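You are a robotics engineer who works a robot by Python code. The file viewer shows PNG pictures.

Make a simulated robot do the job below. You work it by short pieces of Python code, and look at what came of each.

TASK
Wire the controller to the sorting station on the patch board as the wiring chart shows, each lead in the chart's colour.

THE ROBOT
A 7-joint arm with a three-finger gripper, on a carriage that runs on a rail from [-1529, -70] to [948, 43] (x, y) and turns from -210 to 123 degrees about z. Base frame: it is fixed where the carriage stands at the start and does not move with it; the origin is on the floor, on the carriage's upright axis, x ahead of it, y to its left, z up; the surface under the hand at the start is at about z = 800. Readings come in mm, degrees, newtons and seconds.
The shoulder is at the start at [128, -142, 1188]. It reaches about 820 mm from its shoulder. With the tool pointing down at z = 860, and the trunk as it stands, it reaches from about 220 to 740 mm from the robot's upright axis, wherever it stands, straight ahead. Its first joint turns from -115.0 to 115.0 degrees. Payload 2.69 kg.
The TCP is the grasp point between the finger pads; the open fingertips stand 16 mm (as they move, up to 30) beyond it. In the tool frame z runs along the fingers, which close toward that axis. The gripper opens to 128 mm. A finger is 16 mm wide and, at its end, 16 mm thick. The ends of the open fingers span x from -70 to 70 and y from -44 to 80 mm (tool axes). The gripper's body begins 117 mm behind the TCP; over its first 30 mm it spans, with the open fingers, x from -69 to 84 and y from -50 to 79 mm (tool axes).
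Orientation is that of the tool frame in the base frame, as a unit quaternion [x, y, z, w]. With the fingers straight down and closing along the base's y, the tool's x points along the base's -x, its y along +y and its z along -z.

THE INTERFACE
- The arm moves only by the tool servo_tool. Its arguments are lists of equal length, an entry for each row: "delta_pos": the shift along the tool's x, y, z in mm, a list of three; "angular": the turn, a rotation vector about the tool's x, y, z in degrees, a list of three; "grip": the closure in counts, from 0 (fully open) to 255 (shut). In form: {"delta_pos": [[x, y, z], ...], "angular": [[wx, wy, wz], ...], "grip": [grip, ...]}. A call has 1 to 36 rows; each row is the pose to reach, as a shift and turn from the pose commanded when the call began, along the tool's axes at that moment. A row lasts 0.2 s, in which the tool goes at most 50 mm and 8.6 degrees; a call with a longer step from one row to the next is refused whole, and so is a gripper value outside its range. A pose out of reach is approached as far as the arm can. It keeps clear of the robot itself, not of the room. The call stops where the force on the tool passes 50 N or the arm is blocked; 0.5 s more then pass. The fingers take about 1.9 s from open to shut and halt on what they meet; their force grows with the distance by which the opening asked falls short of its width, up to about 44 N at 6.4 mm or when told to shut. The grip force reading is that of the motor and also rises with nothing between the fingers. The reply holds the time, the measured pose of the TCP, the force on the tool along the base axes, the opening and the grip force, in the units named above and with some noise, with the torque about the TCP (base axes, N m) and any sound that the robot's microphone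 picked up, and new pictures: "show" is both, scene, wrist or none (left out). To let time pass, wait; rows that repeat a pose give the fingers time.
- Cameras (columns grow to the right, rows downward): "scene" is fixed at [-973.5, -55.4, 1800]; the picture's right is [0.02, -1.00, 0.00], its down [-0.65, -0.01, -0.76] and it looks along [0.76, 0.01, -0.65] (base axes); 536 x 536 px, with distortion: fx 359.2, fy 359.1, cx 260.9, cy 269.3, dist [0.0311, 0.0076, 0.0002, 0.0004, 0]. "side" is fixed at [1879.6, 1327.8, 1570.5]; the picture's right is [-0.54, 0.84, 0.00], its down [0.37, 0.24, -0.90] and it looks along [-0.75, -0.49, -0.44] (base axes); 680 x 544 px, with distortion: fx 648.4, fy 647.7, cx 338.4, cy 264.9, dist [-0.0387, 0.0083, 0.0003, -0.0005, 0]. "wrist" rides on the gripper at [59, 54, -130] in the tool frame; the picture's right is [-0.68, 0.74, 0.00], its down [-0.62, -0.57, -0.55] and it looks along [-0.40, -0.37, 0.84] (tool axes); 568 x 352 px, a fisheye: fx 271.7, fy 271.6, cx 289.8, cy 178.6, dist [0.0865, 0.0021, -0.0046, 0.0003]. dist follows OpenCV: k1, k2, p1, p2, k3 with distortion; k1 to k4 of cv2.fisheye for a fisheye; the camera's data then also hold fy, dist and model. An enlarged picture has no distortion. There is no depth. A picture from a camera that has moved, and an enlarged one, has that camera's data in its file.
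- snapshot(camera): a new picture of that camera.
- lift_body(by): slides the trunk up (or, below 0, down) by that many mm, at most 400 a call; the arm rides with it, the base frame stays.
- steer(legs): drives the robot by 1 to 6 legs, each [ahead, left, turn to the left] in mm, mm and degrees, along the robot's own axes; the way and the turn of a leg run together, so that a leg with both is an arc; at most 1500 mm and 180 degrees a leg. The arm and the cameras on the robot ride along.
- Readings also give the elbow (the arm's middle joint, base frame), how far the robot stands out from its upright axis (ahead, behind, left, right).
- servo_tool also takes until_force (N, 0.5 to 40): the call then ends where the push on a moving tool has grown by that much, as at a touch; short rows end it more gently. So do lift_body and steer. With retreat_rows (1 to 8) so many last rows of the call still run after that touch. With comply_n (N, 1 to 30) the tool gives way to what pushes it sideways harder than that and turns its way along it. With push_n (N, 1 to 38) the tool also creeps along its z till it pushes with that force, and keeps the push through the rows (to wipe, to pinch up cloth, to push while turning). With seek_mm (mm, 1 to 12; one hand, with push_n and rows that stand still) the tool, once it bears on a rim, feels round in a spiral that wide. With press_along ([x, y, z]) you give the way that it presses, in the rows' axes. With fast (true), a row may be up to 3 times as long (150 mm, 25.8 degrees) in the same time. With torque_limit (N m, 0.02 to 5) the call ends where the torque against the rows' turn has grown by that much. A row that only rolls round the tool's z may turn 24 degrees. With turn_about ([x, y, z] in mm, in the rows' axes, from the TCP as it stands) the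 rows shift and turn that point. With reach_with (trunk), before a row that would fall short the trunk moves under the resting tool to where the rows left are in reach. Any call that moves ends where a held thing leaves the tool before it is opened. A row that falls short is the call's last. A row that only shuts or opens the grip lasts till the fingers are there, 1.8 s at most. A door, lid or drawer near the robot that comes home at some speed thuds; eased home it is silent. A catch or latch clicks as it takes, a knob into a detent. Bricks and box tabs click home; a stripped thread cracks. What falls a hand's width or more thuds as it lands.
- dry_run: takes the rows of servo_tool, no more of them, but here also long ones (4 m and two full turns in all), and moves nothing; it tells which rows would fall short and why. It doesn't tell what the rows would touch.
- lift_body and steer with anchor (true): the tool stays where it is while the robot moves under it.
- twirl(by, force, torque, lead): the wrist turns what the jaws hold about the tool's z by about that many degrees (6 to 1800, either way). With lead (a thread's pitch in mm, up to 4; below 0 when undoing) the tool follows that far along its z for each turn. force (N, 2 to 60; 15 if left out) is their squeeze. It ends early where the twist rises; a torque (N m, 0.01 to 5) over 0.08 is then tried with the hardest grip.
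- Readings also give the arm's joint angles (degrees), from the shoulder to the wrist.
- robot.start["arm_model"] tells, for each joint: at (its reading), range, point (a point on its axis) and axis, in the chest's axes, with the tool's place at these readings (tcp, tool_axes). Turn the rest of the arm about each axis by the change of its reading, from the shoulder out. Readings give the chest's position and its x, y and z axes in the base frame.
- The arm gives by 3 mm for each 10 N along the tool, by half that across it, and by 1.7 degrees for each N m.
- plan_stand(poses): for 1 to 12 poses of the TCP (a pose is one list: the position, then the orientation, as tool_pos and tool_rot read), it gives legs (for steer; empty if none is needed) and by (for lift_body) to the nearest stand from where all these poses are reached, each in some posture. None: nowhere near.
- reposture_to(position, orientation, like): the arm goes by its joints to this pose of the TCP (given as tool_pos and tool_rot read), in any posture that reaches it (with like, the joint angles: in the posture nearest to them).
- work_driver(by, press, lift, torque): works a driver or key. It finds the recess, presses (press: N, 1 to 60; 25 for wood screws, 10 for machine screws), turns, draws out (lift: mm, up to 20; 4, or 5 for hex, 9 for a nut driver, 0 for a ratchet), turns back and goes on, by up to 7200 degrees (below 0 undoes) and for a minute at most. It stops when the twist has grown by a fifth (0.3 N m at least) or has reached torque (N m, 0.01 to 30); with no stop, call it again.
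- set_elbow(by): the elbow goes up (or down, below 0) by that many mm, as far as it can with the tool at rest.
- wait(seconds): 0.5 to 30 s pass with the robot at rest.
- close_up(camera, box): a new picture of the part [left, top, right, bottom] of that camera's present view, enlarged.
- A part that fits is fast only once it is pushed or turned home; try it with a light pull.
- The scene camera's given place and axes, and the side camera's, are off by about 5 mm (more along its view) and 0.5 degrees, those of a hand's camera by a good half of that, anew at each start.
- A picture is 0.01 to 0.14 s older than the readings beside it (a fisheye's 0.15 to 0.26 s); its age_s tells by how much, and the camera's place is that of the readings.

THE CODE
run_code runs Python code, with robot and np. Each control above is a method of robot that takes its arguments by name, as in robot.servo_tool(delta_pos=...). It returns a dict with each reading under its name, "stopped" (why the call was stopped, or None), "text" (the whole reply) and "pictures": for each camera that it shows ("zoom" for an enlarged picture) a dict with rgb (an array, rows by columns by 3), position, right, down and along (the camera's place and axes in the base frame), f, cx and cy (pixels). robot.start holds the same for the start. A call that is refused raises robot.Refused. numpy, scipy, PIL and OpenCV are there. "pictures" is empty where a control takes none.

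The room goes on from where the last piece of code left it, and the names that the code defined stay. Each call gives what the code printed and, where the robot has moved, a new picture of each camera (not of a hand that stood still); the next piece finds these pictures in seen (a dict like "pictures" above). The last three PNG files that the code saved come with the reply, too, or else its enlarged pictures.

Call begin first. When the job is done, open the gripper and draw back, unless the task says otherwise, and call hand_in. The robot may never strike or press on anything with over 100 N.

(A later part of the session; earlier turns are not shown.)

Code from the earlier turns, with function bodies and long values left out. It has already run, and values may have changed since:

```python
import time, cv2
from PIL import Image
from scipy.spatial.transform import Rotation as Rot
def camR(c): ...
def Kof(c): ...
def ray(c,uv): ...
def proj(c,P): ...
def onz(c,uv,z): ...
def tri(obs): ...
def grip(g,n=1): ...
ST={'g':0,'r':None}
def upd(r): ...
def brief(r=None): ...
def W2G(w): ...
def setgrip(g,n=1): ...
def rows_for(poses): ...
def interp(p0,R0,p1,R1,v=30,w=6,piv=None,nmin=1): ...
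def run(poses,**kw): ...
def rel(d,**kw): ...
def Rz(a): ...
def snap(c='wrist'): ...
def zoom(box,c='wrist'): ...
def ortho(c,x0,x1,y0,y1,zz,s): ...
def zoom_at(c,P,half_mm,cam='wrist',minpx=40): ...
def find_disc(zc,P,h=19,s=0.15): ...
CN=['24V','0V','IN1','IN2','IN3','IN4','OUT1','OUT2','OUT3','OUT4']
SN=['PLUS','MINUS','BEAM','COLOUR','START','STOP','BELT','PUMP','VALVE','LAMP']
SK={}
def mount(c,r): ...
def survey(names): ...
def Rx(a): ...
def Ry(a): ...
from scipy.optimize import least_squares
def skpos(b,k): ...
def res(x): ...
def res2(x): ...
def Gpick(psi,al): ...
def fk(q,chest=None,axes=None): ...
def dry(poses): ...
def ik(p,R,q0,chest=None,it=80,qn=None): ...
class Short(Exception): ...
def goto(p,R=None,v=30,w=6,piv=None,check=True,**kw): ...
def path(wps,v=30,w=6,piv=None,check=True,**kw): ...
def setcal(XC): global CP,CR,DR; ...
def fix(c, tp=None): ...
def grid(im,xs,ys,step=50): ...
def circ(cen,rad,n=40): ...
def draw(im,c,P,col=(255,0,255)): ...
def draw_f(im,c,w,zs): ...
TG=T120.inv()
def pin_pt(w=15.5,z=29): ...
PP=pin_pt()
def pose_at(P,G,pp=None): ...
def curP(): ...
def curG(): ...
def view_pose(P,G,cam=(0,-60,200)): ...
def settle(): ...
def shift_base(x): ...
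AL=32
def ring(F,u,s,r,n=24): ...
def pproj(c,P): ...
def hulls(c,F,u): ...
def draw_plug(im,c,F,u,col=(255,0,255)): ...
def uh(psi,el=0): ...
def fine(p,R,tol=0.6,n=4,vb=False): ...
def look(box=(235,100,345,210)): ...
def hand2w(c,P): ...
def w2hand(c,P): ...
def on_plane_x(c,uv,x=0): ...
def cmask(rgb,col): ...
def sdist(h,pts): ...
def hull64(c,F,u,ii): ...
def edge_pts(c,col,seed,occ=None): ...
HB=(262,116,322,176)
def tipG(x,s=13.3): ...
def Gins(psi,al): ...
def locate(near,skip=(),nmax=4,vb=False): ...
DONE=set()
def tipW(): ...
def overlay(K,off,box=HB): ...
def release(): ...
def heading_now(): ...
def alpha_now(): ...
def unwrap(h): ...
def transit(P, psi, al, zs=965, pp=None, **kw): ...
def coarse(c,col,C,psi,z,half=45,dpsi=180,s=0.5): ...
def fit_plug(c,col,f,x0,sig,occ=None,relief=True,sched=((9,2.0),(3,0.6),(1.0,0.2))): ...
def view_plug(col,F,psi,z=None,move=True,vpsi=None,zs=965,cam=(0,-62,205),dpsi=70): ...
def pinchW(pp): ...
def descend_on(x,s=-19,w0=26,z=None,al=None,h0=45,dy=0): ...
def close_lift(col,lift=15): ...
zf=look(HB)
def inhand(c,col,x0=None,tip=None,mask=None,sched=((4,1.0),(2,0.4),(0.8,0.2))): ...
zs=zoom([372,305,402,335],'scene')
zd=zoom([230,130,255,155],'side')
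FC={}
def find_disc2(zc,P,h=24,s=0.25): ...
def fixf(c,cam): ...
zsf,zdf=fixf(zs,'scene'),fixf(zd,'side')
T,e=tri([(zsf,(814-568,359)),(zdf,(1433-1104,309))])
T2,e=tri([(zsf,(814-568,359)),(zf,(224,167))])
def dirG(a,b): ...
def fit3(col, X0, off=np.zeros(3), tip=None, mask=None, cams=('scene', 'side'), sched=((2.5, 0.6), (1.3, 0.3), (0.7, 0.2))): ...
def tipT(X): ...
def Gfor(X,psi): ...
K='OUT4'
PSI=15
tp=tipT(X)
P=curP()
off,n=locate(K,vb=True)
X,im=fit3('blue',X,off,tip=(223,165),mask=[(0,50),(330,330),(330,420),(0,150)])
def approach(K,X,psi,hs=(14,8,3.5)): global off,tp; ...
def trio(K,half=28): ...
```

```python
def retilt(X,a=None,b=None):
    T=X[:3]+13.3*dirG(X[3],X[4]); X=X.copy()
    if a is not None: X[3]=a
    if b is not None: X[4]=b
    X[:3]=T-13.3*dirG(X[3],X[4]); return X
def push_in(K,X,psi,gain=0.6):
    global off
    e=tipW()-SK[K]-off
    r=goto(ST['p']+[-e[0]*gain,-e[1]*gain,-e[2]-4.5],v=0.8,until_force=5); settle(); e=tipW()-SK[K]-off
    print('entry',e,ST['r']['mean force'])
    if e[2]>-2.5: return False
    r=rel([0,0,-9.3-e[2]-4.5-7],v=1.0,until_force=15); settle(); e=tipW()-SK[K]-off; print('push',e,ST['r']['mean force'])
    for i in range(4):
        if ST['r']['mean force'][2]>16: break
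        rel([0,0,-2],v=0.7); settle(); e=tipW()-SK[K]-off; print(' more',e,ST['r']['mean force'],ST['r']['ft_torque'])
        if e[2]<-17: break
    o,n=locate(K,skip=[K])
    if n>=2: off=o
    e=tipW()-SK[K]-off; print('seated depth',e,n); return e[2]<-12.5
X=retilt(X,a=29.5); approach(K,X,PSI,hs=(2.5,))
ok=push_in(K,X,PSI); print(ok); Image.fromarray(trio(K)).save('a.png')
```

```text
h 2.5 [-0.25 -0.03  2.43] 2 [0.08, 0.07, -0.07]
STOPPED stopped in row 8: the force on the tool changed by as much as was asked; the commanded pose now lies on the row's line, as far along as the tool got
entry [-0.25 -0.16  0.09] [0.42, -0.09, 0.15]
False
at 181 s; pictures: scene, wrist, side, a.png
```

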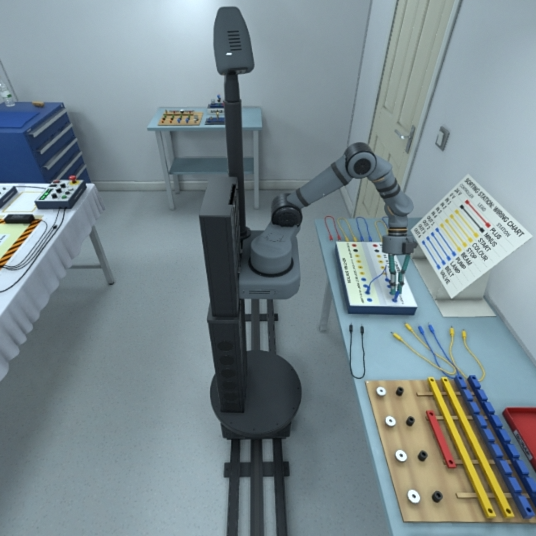

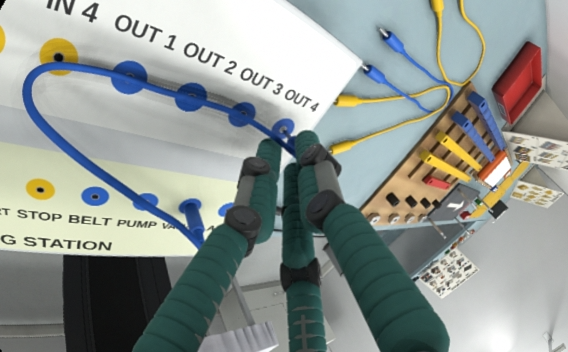

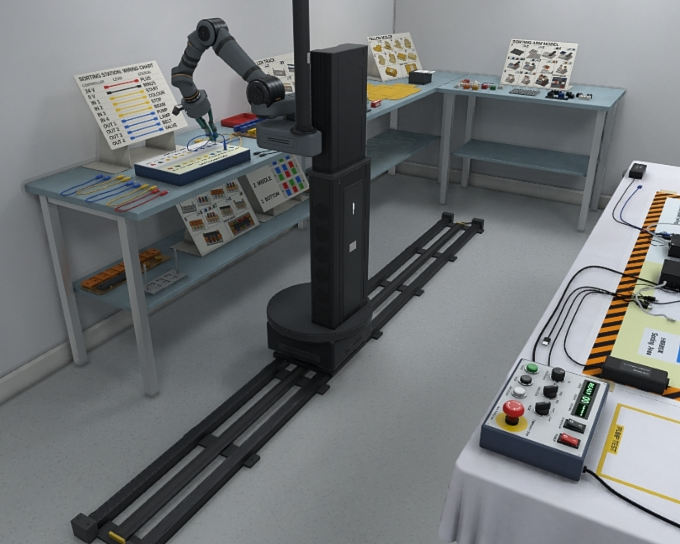

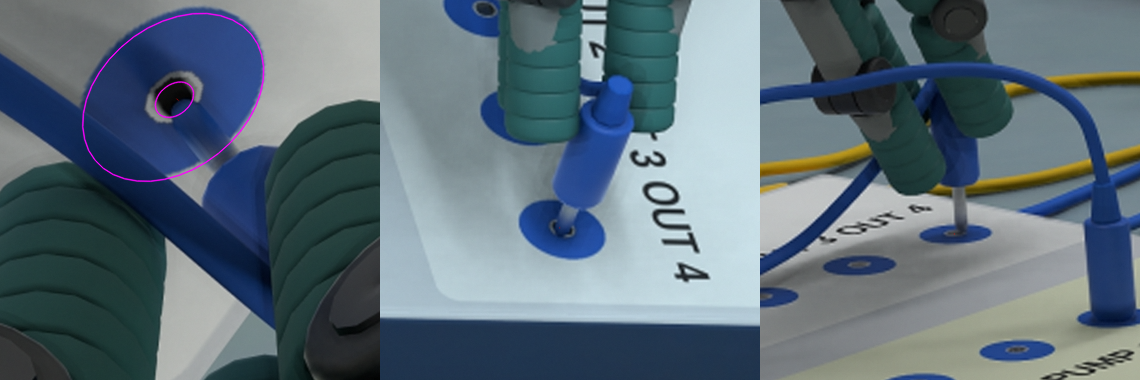

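```python
rel([1.4,-0.5,0.2],v=0.5); settle(); print(tipW()-SK[K]-off,ST['r']['mean force'])
im1=trio(K)
ok=push_in(K,X,PSI,gain=0); print(ok); Image.fromarray(np.vstack([im1,trio(K)])).save('a.png')
```

```text
[ 0.55 -0.24 -2.11] [-0.14, -0.1, -0.37]
entry [ 0.83 -1.36 -3.58] [-0.16, -0.08, 2.14]
push [  1.09  -0.53 -15.44] [1.89, 0.61, 14.58]
 more [  4.45   0.4  -19.18] [5.98, 2.01, 10.9] [0.02, 0.08, -0.06]
seated depth [  4.7    0.96 -17.55] 4
True
at 190 s; pictures: scene, wrist, side, a.png
```

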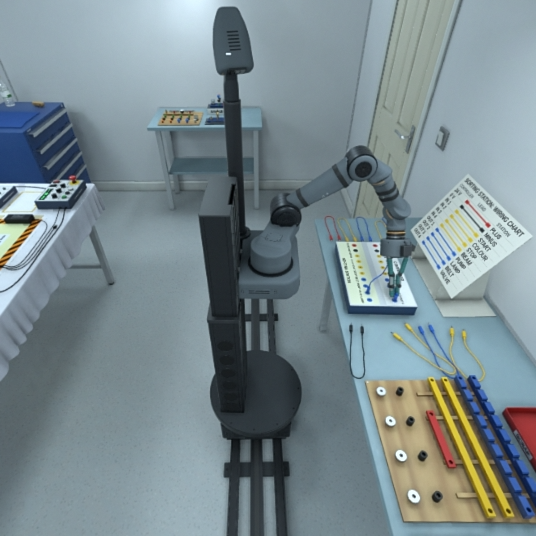

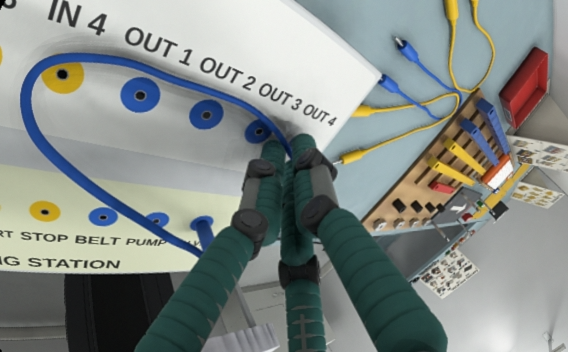

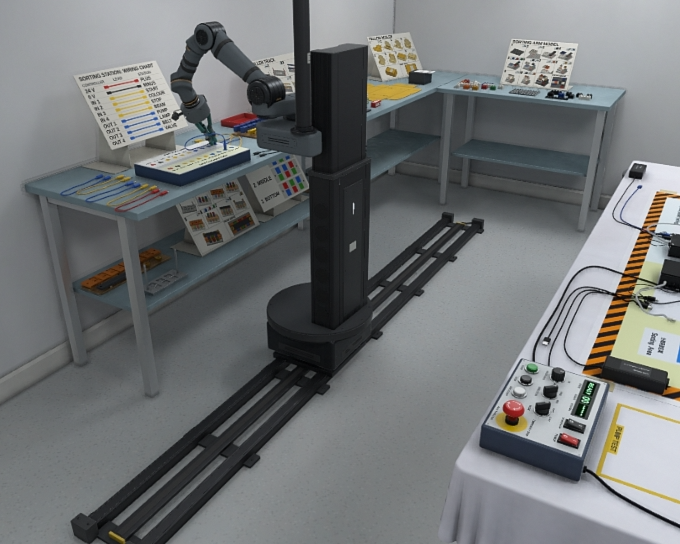

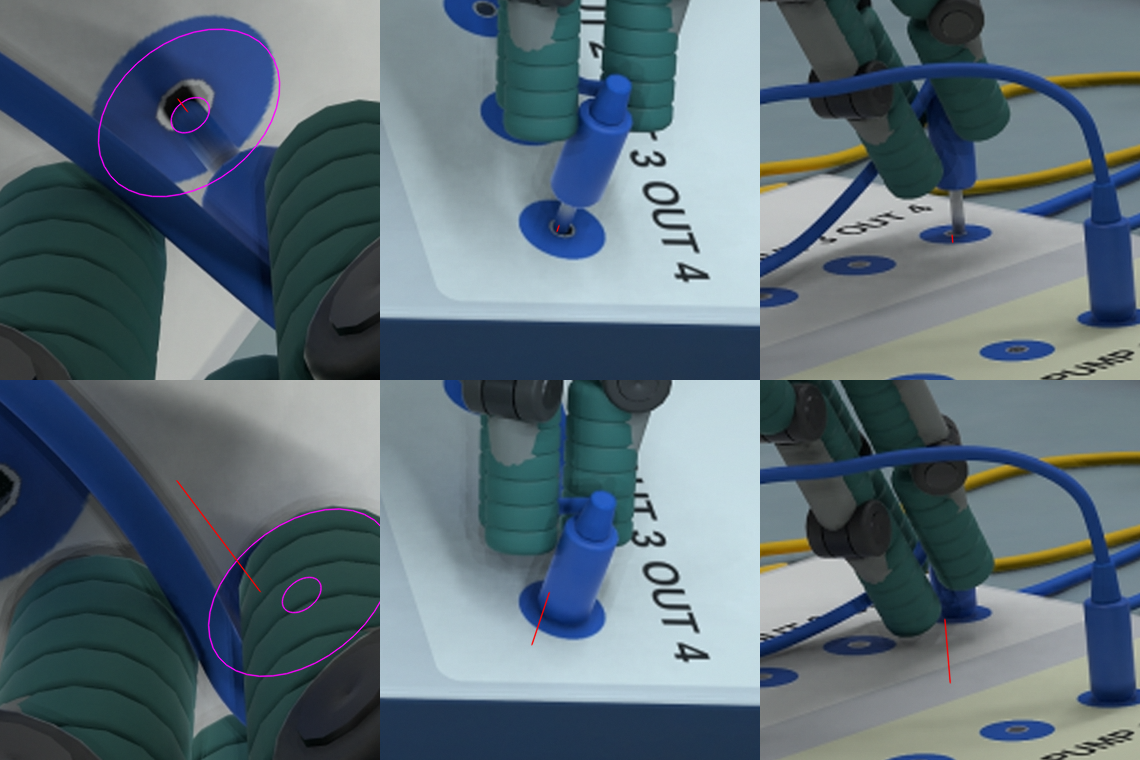

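```python
brief()
rel([1.5,0.5,3.5],v=1.5); settle(); brief()
setgrip(W2G(22),2); zt=ST['R'].apply([0,0,1]); path([(ST['p']-zt*25+[0,0,3],ST['R'])],v=5); settle(); brief()
def check_seat(K,cams=('wrist','scene','side')):
    ims=[]
    for cam in cams:
        if cam=='wrist':
            o,n=locate(K,skip=[K]); c=fix(snap()); z=zoom_at(c,SK[K]+[0,0,15],35)
            if z is None: continue
            z=fix(z); o=o if n>=2 else np.zeros(3)
        else:
            c=fixf(snap(cam),cam); z=fixf(zoom_at(c,SK[K]+[0,0,15],45,cam,minpx=20),cam); o=np.zeros(3)
        im=z['rgb'].copy(); draw_plug(im,z,SK[K]+o,np.array([0,0,-1.])); H,W=im.shape[:2]; m=pproj(z,SK[K]+o+[0,0,15]); i0=int(np.clip(m[0]-190,0,W-380)); j0=int(np.clip(m[1]-190,0,H-380)); ims.append(im[j0:j0+380,i0:i0+380])
    return np.hstack(ims)
DONE.add(K)
Image.fromarray(check_seat(K)).save('a.png')
```

```text
pos [2.8, -509.6, 882.9] F [5.98, 2.01, 10.9] w 6.8 gf 2.0 q [-71.8, 69.3, 46.0, 100.6, -60.8, 50.2, 131.0] stop None
pos [2.8, -509.8, 883.1] F [3.37, 1.2, 3.08] w 6.8 gf 3.0 q [-71.4, 69.0, 45.7, 100.6, -60.0, 50.4, 130.2] stop None
pos [10.4, -508.7, 907.2] F [-0.03, -0.12, 0.07] w 22.8 gf 0.0 q [-71.0, 67.2, 42.2, 100.8, -58.1, 53.8, 126.7] stop None
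at 195 s; pictures: scene, wrist, side, a.png
```

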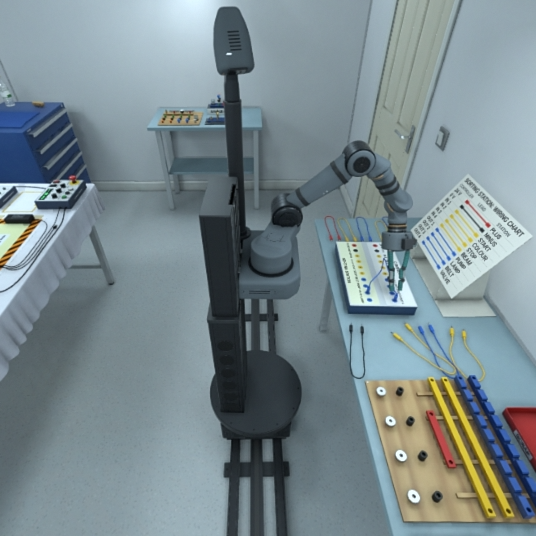

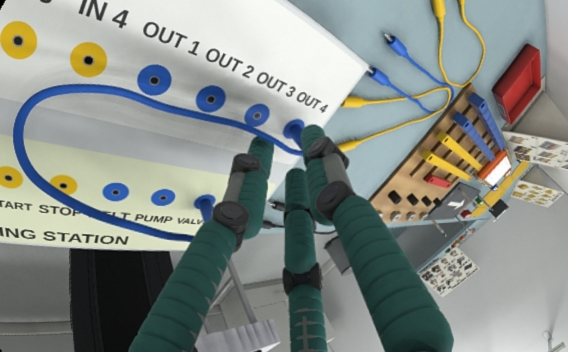

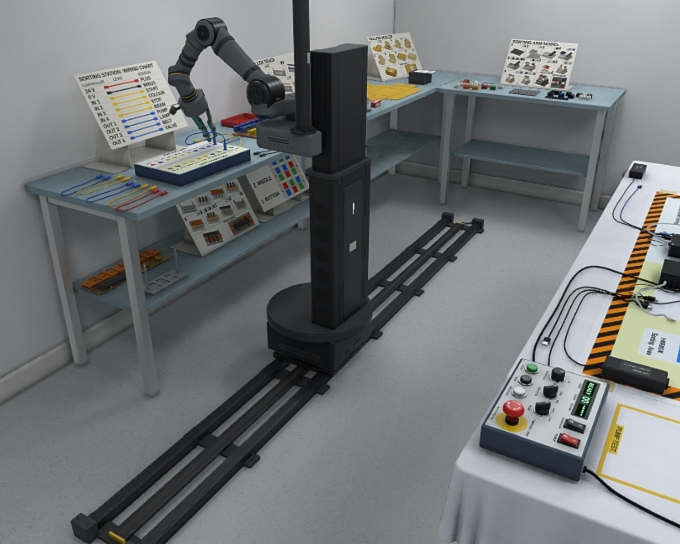

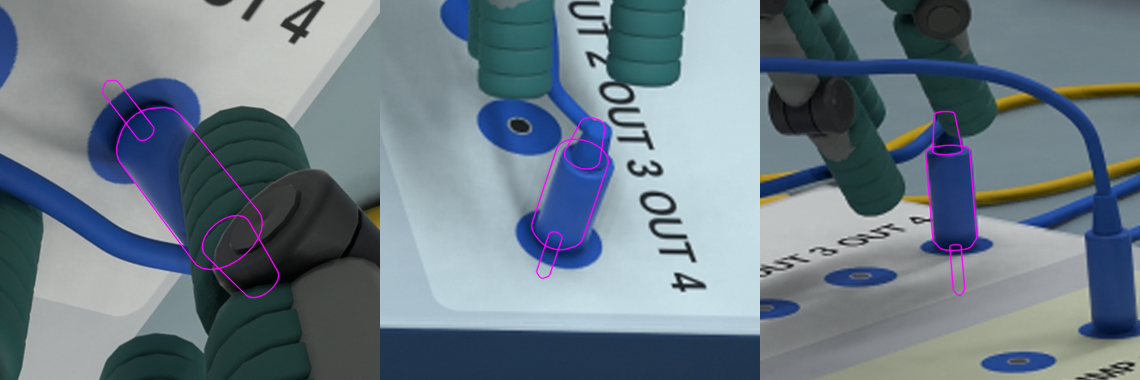

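```python
zt=ST['R'].apply([0,0,1]); path([(ST['p']-zt*90,ST['R'])],v=10); settle()
def reboard(cams=('scene','side'),apply=True):
    A=[];B=[]
    for cam in cams:
        c=fixf(snap(cam),cam); ks=[k for k in SK if k not in DONE]; n=0
        ks=[k for k in ['24V','PLUS','LAMP','OUT3','BELT','IN3','BEAM','OUT1','STOP','0V','MINUS','IN1','COLOUR','START','IN2','IN4'] if k in ks][:9]
        for k in ks:
            zc=fixf(zoom_at(c,SK[k],60,cam,minpx=50),cam); P=find_disc2(zc,SK[k],h=18)
            if P is not None: A.append(SK[k][:2]);B.append(P[:2])
    A=np.array(A);B=np.array(B); m=np.array([143,-469.])
    f=lambda x,A:(Rz(x[2]).apply(np.c_[A-m,np.zeros(len(A))])[:,:2]+m+x[:2])
    s=least_squares(lambda x:(f(x,A)-B).ravel(),np.zeros(3),loss='soft_l1',f_scale=0.3); print('board moved',s.x,len(A),np.std(s.fun).round(2))
    if apply:
        for k in SK: SK[k][:2]=f(s.x,SK[k][None,:2])[0]
reboard()
zs=fixf(zoom([335,235,425,325],'scene'),'scene'); zd=fixf(zoom([165,115,265,185],'side'),'side')
Image.fromarray(np.hstack([zs['rgb'][:476],zd['rgb'][:476]])).save('a.png'); print(zs['rgb'].shape,zd['rgb'].shape)
```

```text
board moved [-0.09 -0.23 -0.05] 14 0.36
(536, 536, 3) (545, 680, 3)
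at 198 s; pictures: scene, wrist, side, a.png
```

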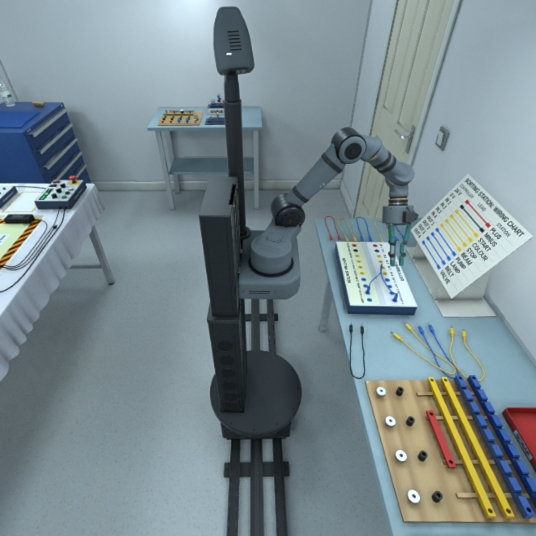

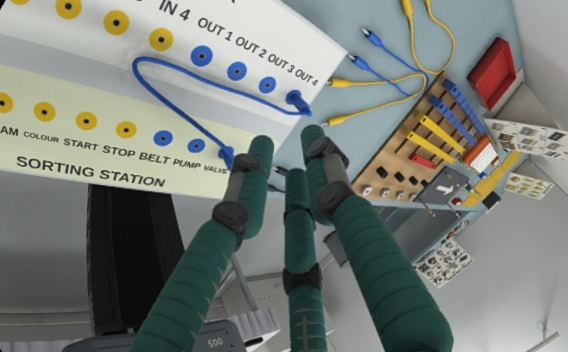

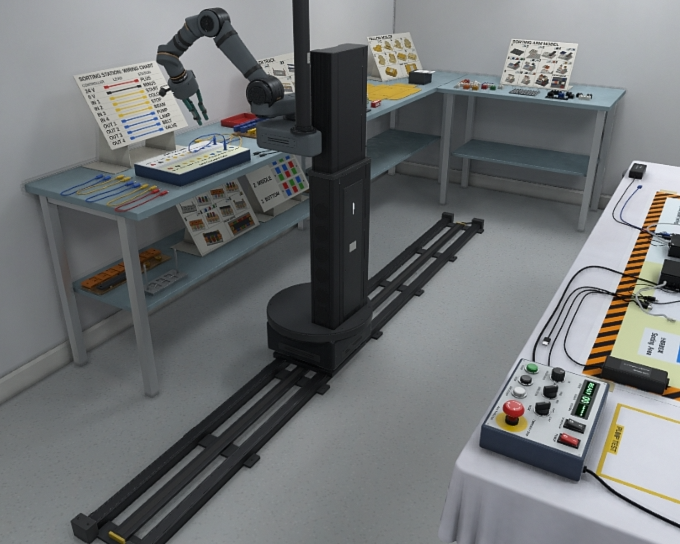

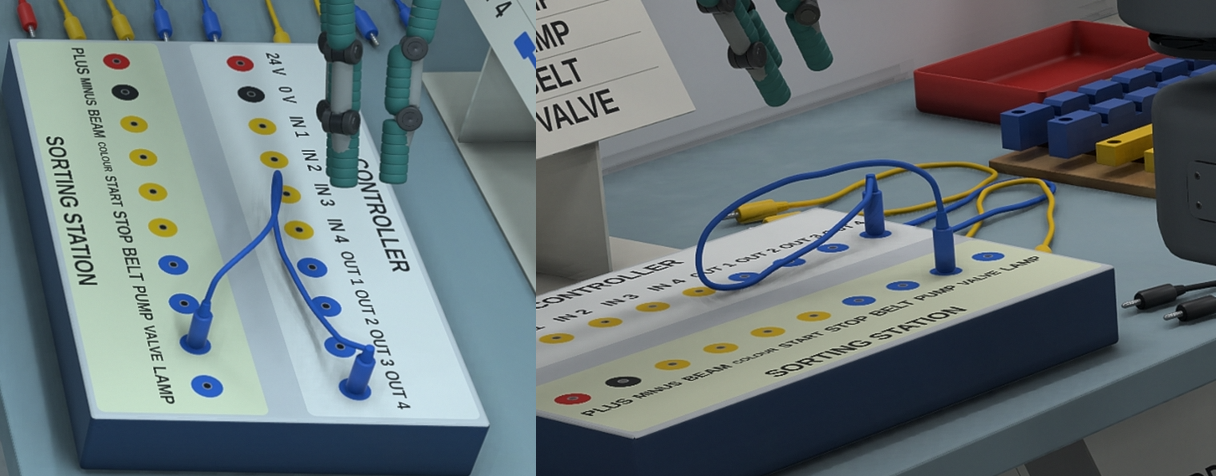

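```python
for k in CN+SN:
    i=CN.index(k) if k in CN else SN.index(k); SK[k]=np.array([309.3,-424,850.])+Rz(-0.05).apply([-37*i,-90*(k in CN),0])
transit([-150,-560,960],10,80); settle()
for cam in ('scene','side'):
    c=snap(cam); ob=[]
    for k in ['24V','PLUS','IN1','BEAM','IN2','IN3','IN4','START','STOP','BELT','OUT1','LAMP','PUMP']:
        zc=zoom_at(c,SK[k],60,cam,minpx=50); P0=SK[k]+([-8,-15,0] if cam=='scene' else [-15,-12,0]); P=find_disc2(zc,P0,h=17)
        if P is not None: d=P-c['position']; ob.append((k,camR(c)@d/np.linalg.norm(d),P-SK[k]))
    print(cam,[(o[0],o[2][:2].round(1).tolist()) for o in ob])
    R0=Rot.from_matrix(camR(c).T)
    s=least_squares(rr:=lambda x:np.r_[np.concatenate([(lambda v:(v-d*(v@d))/0.15)((R0*Rot.from_rotvec(x[3:]*1e-3)).inv().apply(SK[k]-c['position']-x[:3])) for k,d,_ in ob]),x[:3]/6,x[3:]/9],np.zeros(6)); print(s.x,np.std(s.fun[:-6])*0.15); FC[cam]=s.x
setgrip(0); settle(); c=fix(snap()); z=fix(zoom_at(c,[-200,-620,805],150)); 
Image.fromarray(np.hstack([z['rgb'],grid(*ortho(z,-360,-40,-760,-476,805,0.5))])).save('a.png')
```

```text
scene [('24V', [-8.1, -18.3]), ('PLUS', [-7.6, -17.7]), ('IN1', [-8.7, -17.7]), ('BEAM', [-8.0, -16.9]), ('IN2', [-8.6, -17.2]), ('IN4', [-8.9, -16.5]), ('START', [-8.4, -16.2]), ('STOP', [-8.4, -15.9]), ('BELT', [-8.7, -15.5]), ('OUT1', [-9.3, -16.2]), ('LAMP', [-9.1, -14.3])]
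[  9.71  -1.1   -4.89   1.04 -10.28  -3.99] 0.0759547298965537
side [('24V', [-15.0, -12.7]), ('PLUS', [-14.4, -11.4]), ('IN1', [-15.6, -12.5]), ('BEAM', [-15.1, -11.3]), ('IN2', [-15.9, -12.5]), ('IN3', [-15.8, -12.0]), ('START', [-15.8, -11.2]), ('STOP', [-16.0, -11.1]), ('BELT', [-16.1, -11.1]), ('LAMP', [-16.9, -10.9]), ('PUMP', [-16.4, -11.0])]
[ 0.04 -2.49 -3.24 -0.67 -0.21 -1.92] 0.04177700388113464
at 203 s; pictures: scene, wrist, side, a.png
```

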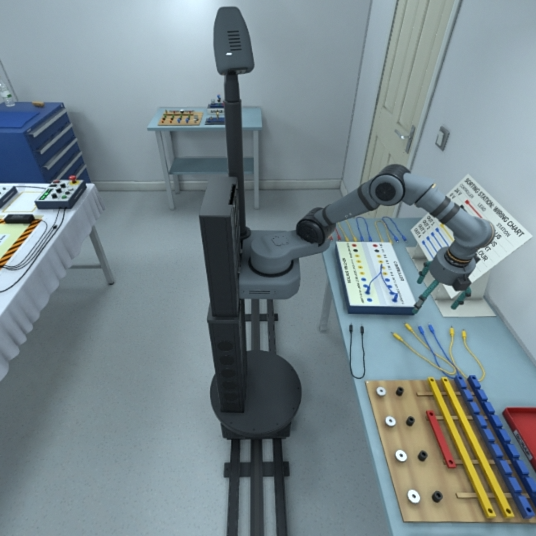

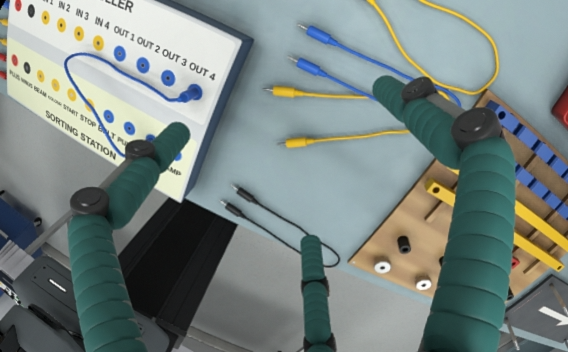

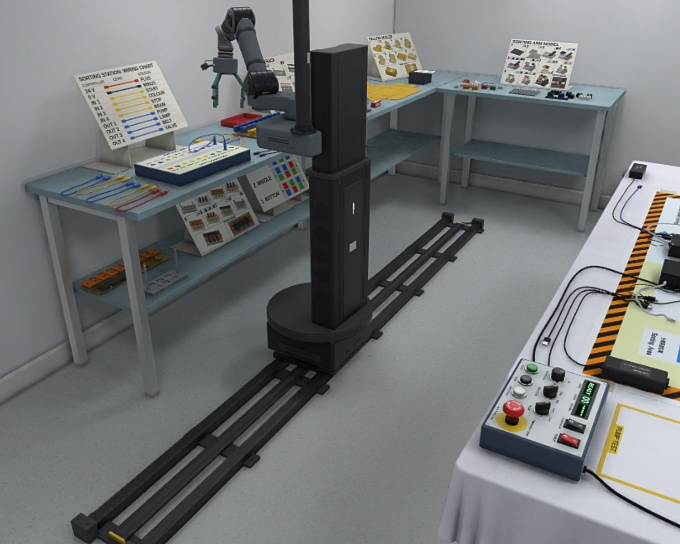

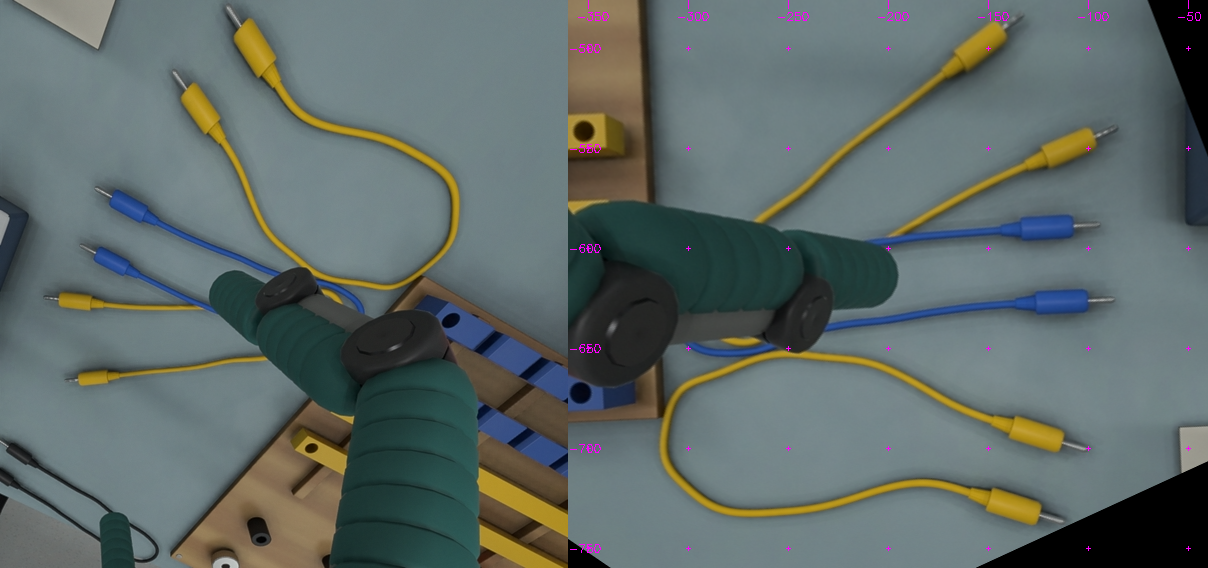

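```python
setgrip(W2G(26),2)
p,R=view_pose([-250,-615,805],Gpick(10,80),(0,-75,240)); goto(p,R); settle()
c=fix(snap()); z=fix(zoom_at(c,[-250,-615,805],65)); Image.fromarray(z['rgb']).save('a.png'); brief()
```

```text
pos [-277.9, -604.7, 912.9] F [0.28, -0.23, 0.01] w 26.6 gf 0.7 q [1.9, 35.1, 59.2, 52.9, -19.3, 89.9, 44.3] stop None
at 207 s; pictures: scene, wrist, side, a.png
```

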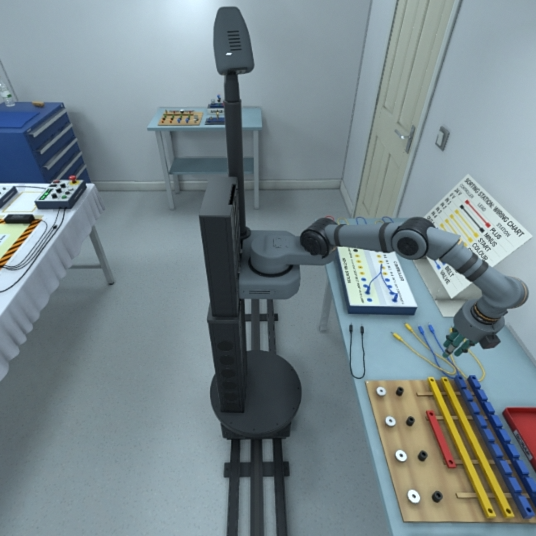

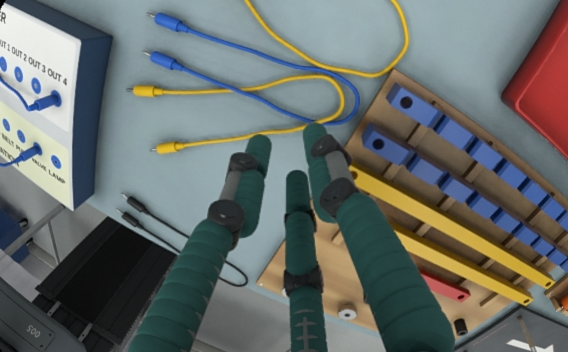

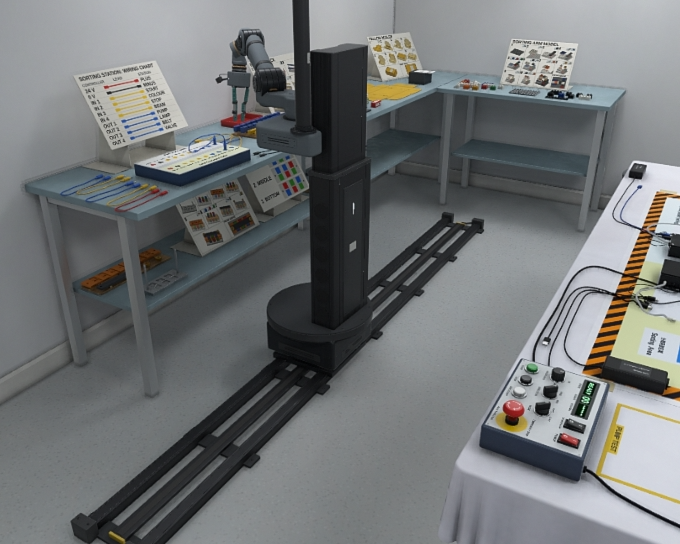

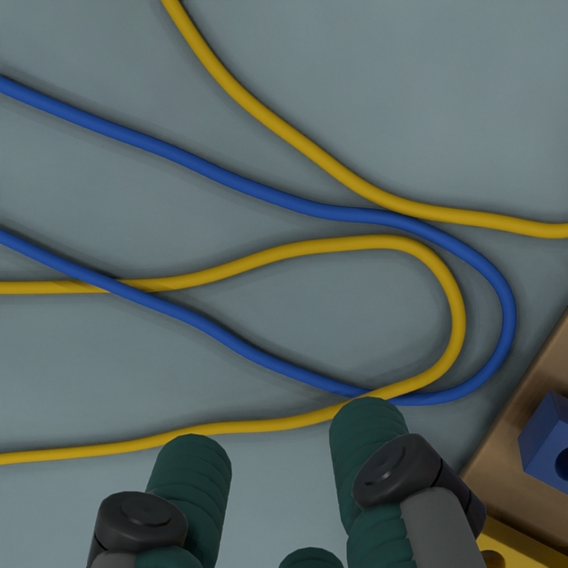

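```python
shift_base(-150)
x,e,imv=view_plug('blue',(-103,-626),2,zs=900)
e=descend_on(x)
im0=look()['rgb']
def close_lift(col,lift=15):
    rel([0,0,-1.5],v=1); setgrip(W2G(20),2); setgrip(W2G(12.5),2); settle(); w1=ST['r']['grip_width']
    rel([0,0,lift],v=4); setgrip(W2G(7),2); settle(); print('w',w1,ST['r']['grip_width'],'gf',ST['r']['grip_force'])
    x,e,im=inhand(look(HB),col); print('inhand',x,round(e,2)); return np.array([0,x[0],x[1],x[2],0.]),im
def small(*ims,h=380): return np.hstack([cv2.resize(i,(int(i.shape[1]*h/i.shape[0]),h),interpolation=cv2.INTER_AREA) for i in ims])
X,im=close_lift('blue'); Image.fromarray(small(imv,im0,im)).save('a.png')
```

```text
base [-155.6, -8.1, -90.0] None
plug [-100.63 -627.76    2.42] score 603 err 0.13 214
STOPPED stopped in row 12: the force on the tool changed by as much as was asked; the commanded pose now lies on the row's line, as far along as the tool got
touch at [ 0.79 -0.08  0.28] [-0.4, 0.0, 0.55] False
w 15.7 15.2 gf 33.6
inhand [ 0.83 44.14 32.82] 0.07
at 229 s; pictures: scene, wrist, side, a.png
```

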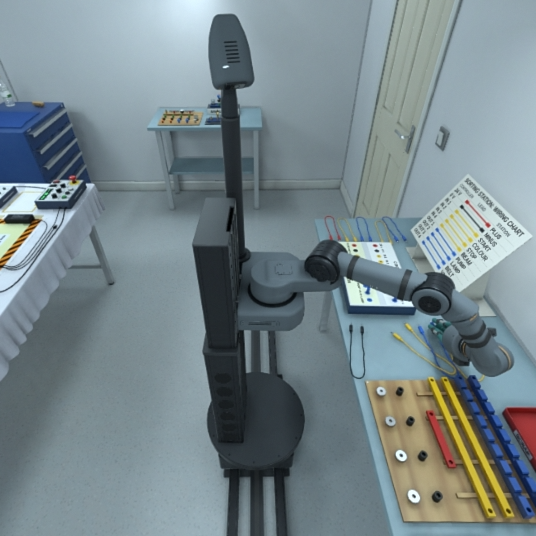

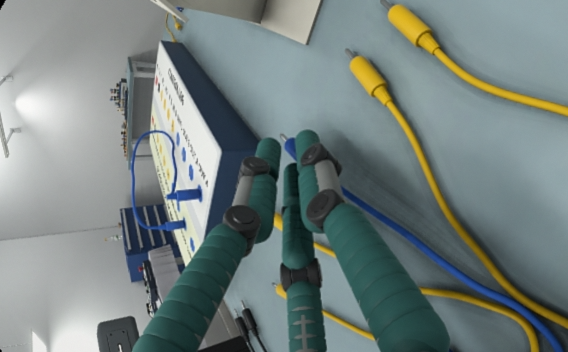

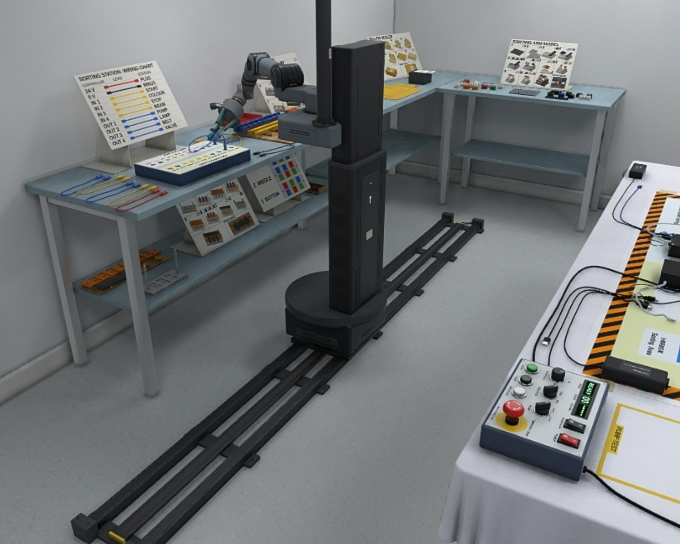

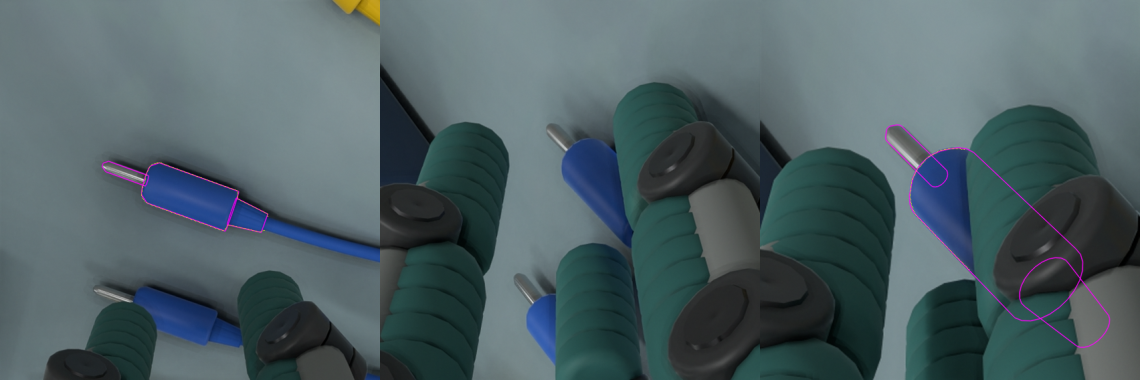

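```python
K='OUT2'; PSI=-10; P=curP(); tp=tipT(X)
path([pose_at([P[0]+15,P[1]+5,875],Gpick(0,60))],piv=PP,v=15,w=5)
shift_base(90)
path([pose_at([-20,-590,910],Gpick(-5,100)),pose_at(SK[K]+[0,-45,28],Gfor(X,PSI),tp),pose_at(SK[K]+[0,0,24],Gfor(X,PSI),tp)],v=15,w=4,piv=PP); settle(); brief()
off,n=locate(K,vb=True); X2,im=fit3('blue',X,off); Image.fromarray(im).save('a.png')
```

```text
base [86.5, 6.2, -89.7] None
pos [74.3, -519.6, 924.5] F [0.07, -0.07, -0.23] w 15.2 gf 33.7 q [-57.8, 57.4, 43.8, 93.3, -57.9, 67.1, 138.5] stop None
loc ['OUT2', 'OUT1', 'OUT3', 'IN4'] [ 0.68 -0.08 -1.48] res 0.05
fit3 [-0.8   0.97 43.9  34.55 -0.67] [120, 79, 45] [0.2, 0.2, 0.22]
at 241 s; pictures: scene, wrist, side, a.png
```

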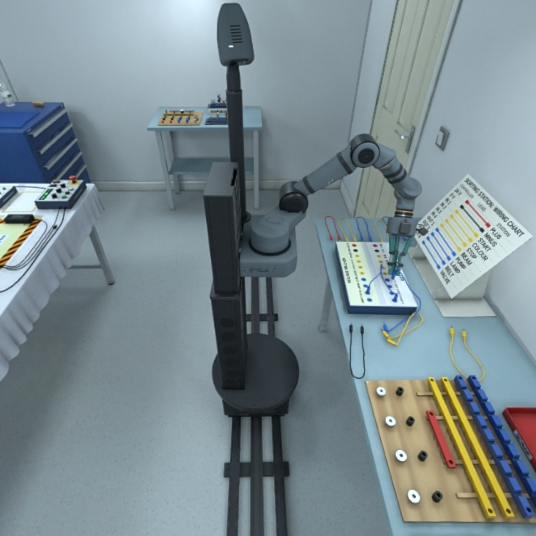

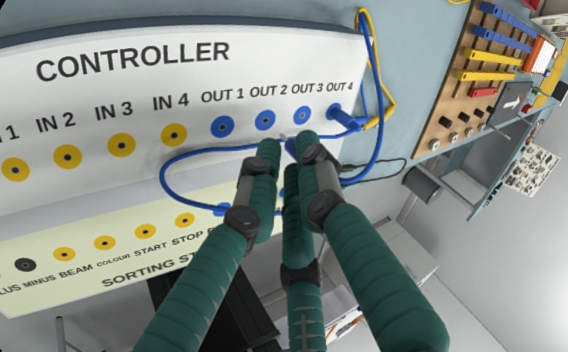

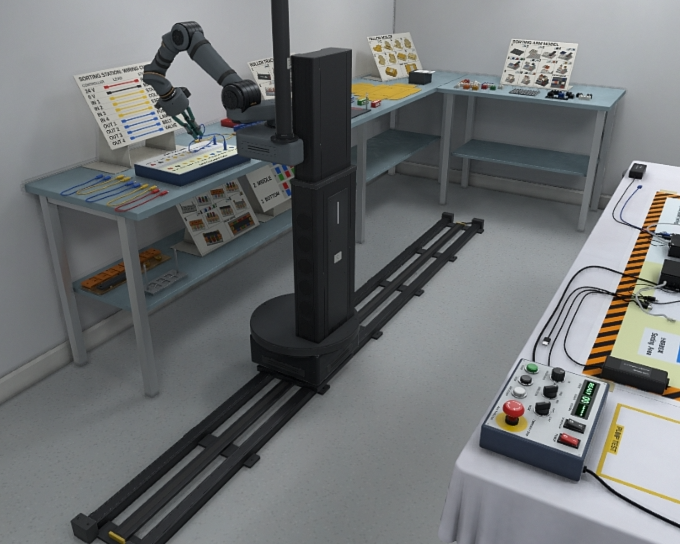

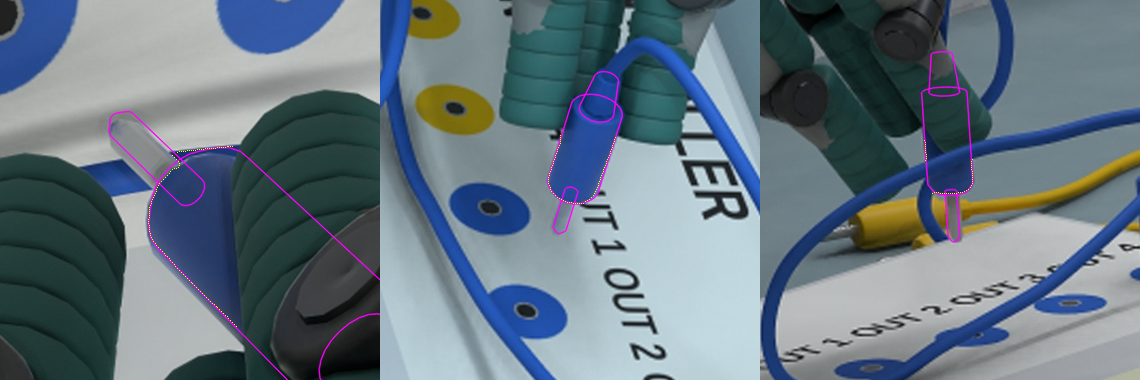

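```python
def push_in(K,X,psi,gain=0.6,fmax=14):
    global off
    e=tipW()-SK[K]-off
    r=goto(ST['p']+[-e[0]*gain,-e[1]*gain,-e[2]-5],v=0.8,until_force=5); settle(); e=tipW()-SK[K]-off
    print('entry',e,ST['r']['mean force'])
    if e[2]>-2.5: return False
    r=rel([0,0,-e[2]-21],v=1.0,until_force=fmax-ST['r']['mean force'][2]); settle(); e=tipW()-SK[K]-off; print('push',e,ST['r']['mean force'],ST['r']['ft_torque'],ST['r']['grip_width'])
    o,n=locate(K,skip=[K])
    if n>=2: off=o
    e=tipW()-SK[K]-off; print('seated depth',e,n); return e[2]<-12.5
approach(K,X,PSI,hs=(14,8,3)); im1=trio(K)
ok=push_in(K,X,PSI); print(ok); Image.fromarray(np.vstack([im1,trio(K)])).save('a.png')
```

```text
h 14 [ 0.81  0.74 13.75] 4 [-0.21, -0.19, -0.33]
h 8 [-1.27 -0.78  7.54] 4 [-0.19, 0.05, -0.43]
h 3 [-0.    0.87  2.11] 4 [-0.14, 0.09, 0.13]
entry [-2.45  0.01 -3.03] [-1.02, -0.42, 2.25]
STOPPED stopped in row 16: the force on the tool changed by as much as was asked; the commanded pose now lies on the row's line, as far along as the tool got
push [ -0.91   0.95 -13.39] [-0.58, 0.17, 3.66] [0.0, 0.06, -0.02] 15.2
seated depth [  0.81   0.35 -13.72] 4
True
at 252 s; pictures: scene, wrist, side, a.png
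```

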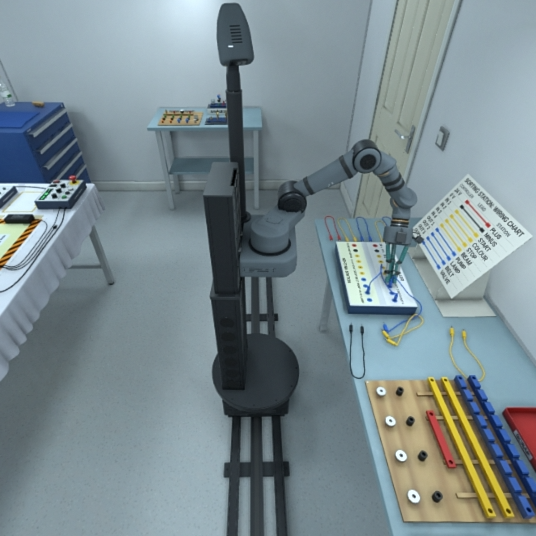

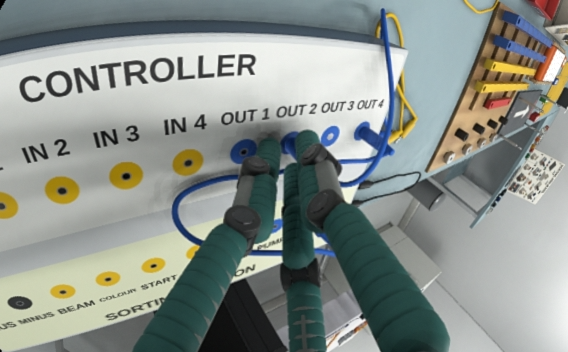

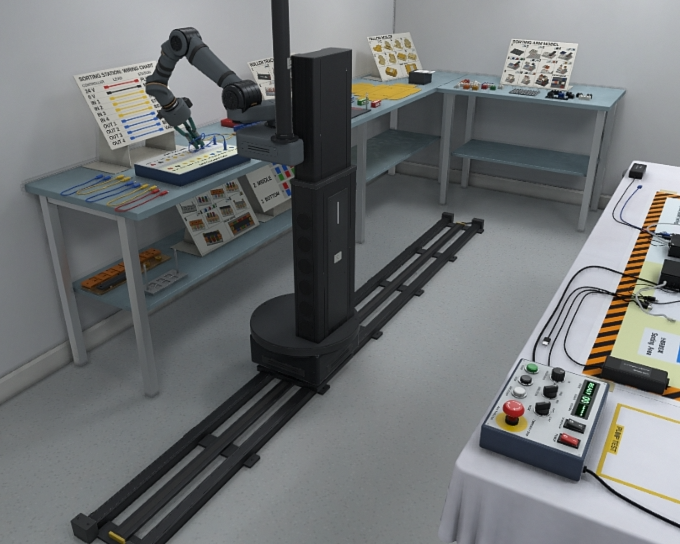

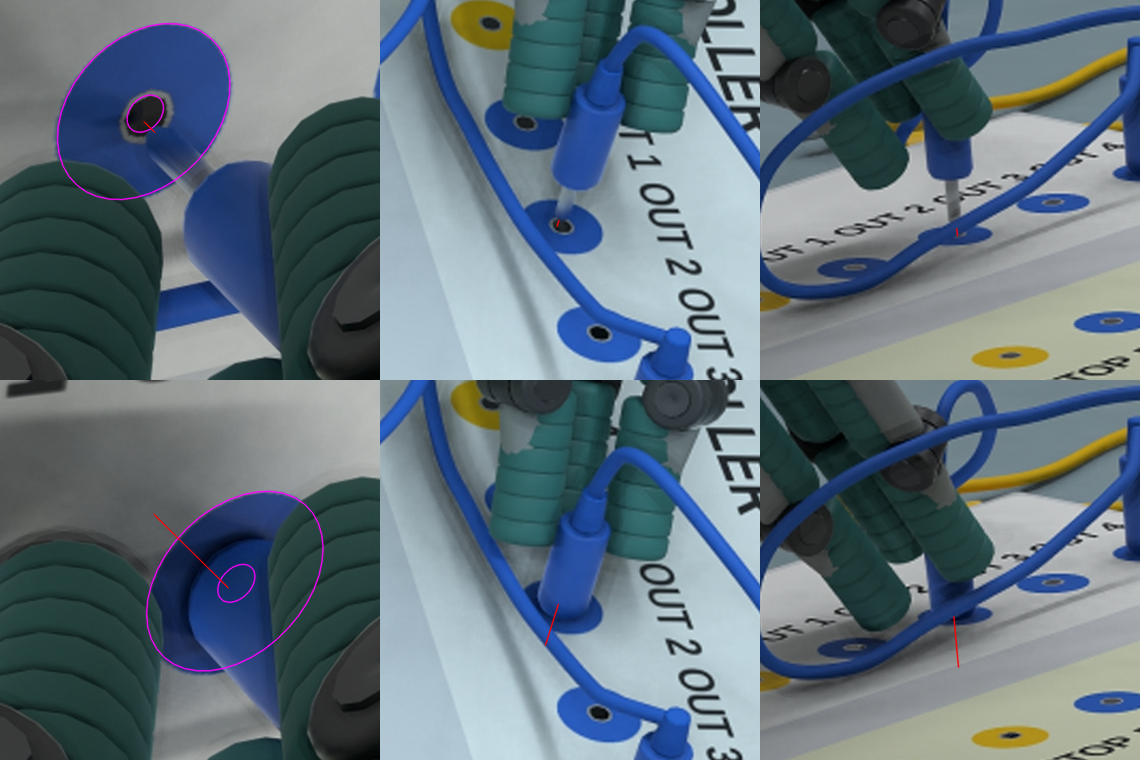

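```python
def release(back=50):
    f=settle()['mean force'][2]
    if f>5: rel([0,0,min(5,(f-3)*0.33)],v=2)
    setgrip(W2G(20),2)
    zt=ST['R'].apply([0,0,1]); p=ST['p']; R=ST['R']
    path([(p-zt*8+[0,0,1],R)],v=4,check=False); setgrip(W2G(26),1); path([(p-zt*back+[0,0,10],R)],v=10); settle()
release(); DONE.add(K); im1=check_seat(K)
p,R=view_pose([-110,-540,805],Gpick(0,85),(0,-80,250)); transit(p+R.apply(PP),0,85,zs=985); settle(); brief()
c=fix(snap()); z=fix(zoom_at(c,[-110,-540,805],100)); 
Image.fromarray(im1).save('b.png')
Image.fromarray(np.hstack([z['rgb'][:536],grid(*ortho(z,-220,-10,-660,-445.6,806.5,0.4))[:536],zoom([360,270,440,350],'scene')['rgb']])).save('a.png')
```

```text
pos [-125.5, -524.0, 927.9] F [0.51, 0.16, 0.41] w 25.8 gf 0.2 q [-16.3, 57.8, 41.2, 85.1, -14.2, 66.8, 58.2] stop None
at 261 s; pictures: scene, wrist, side, b.png, a.png
```

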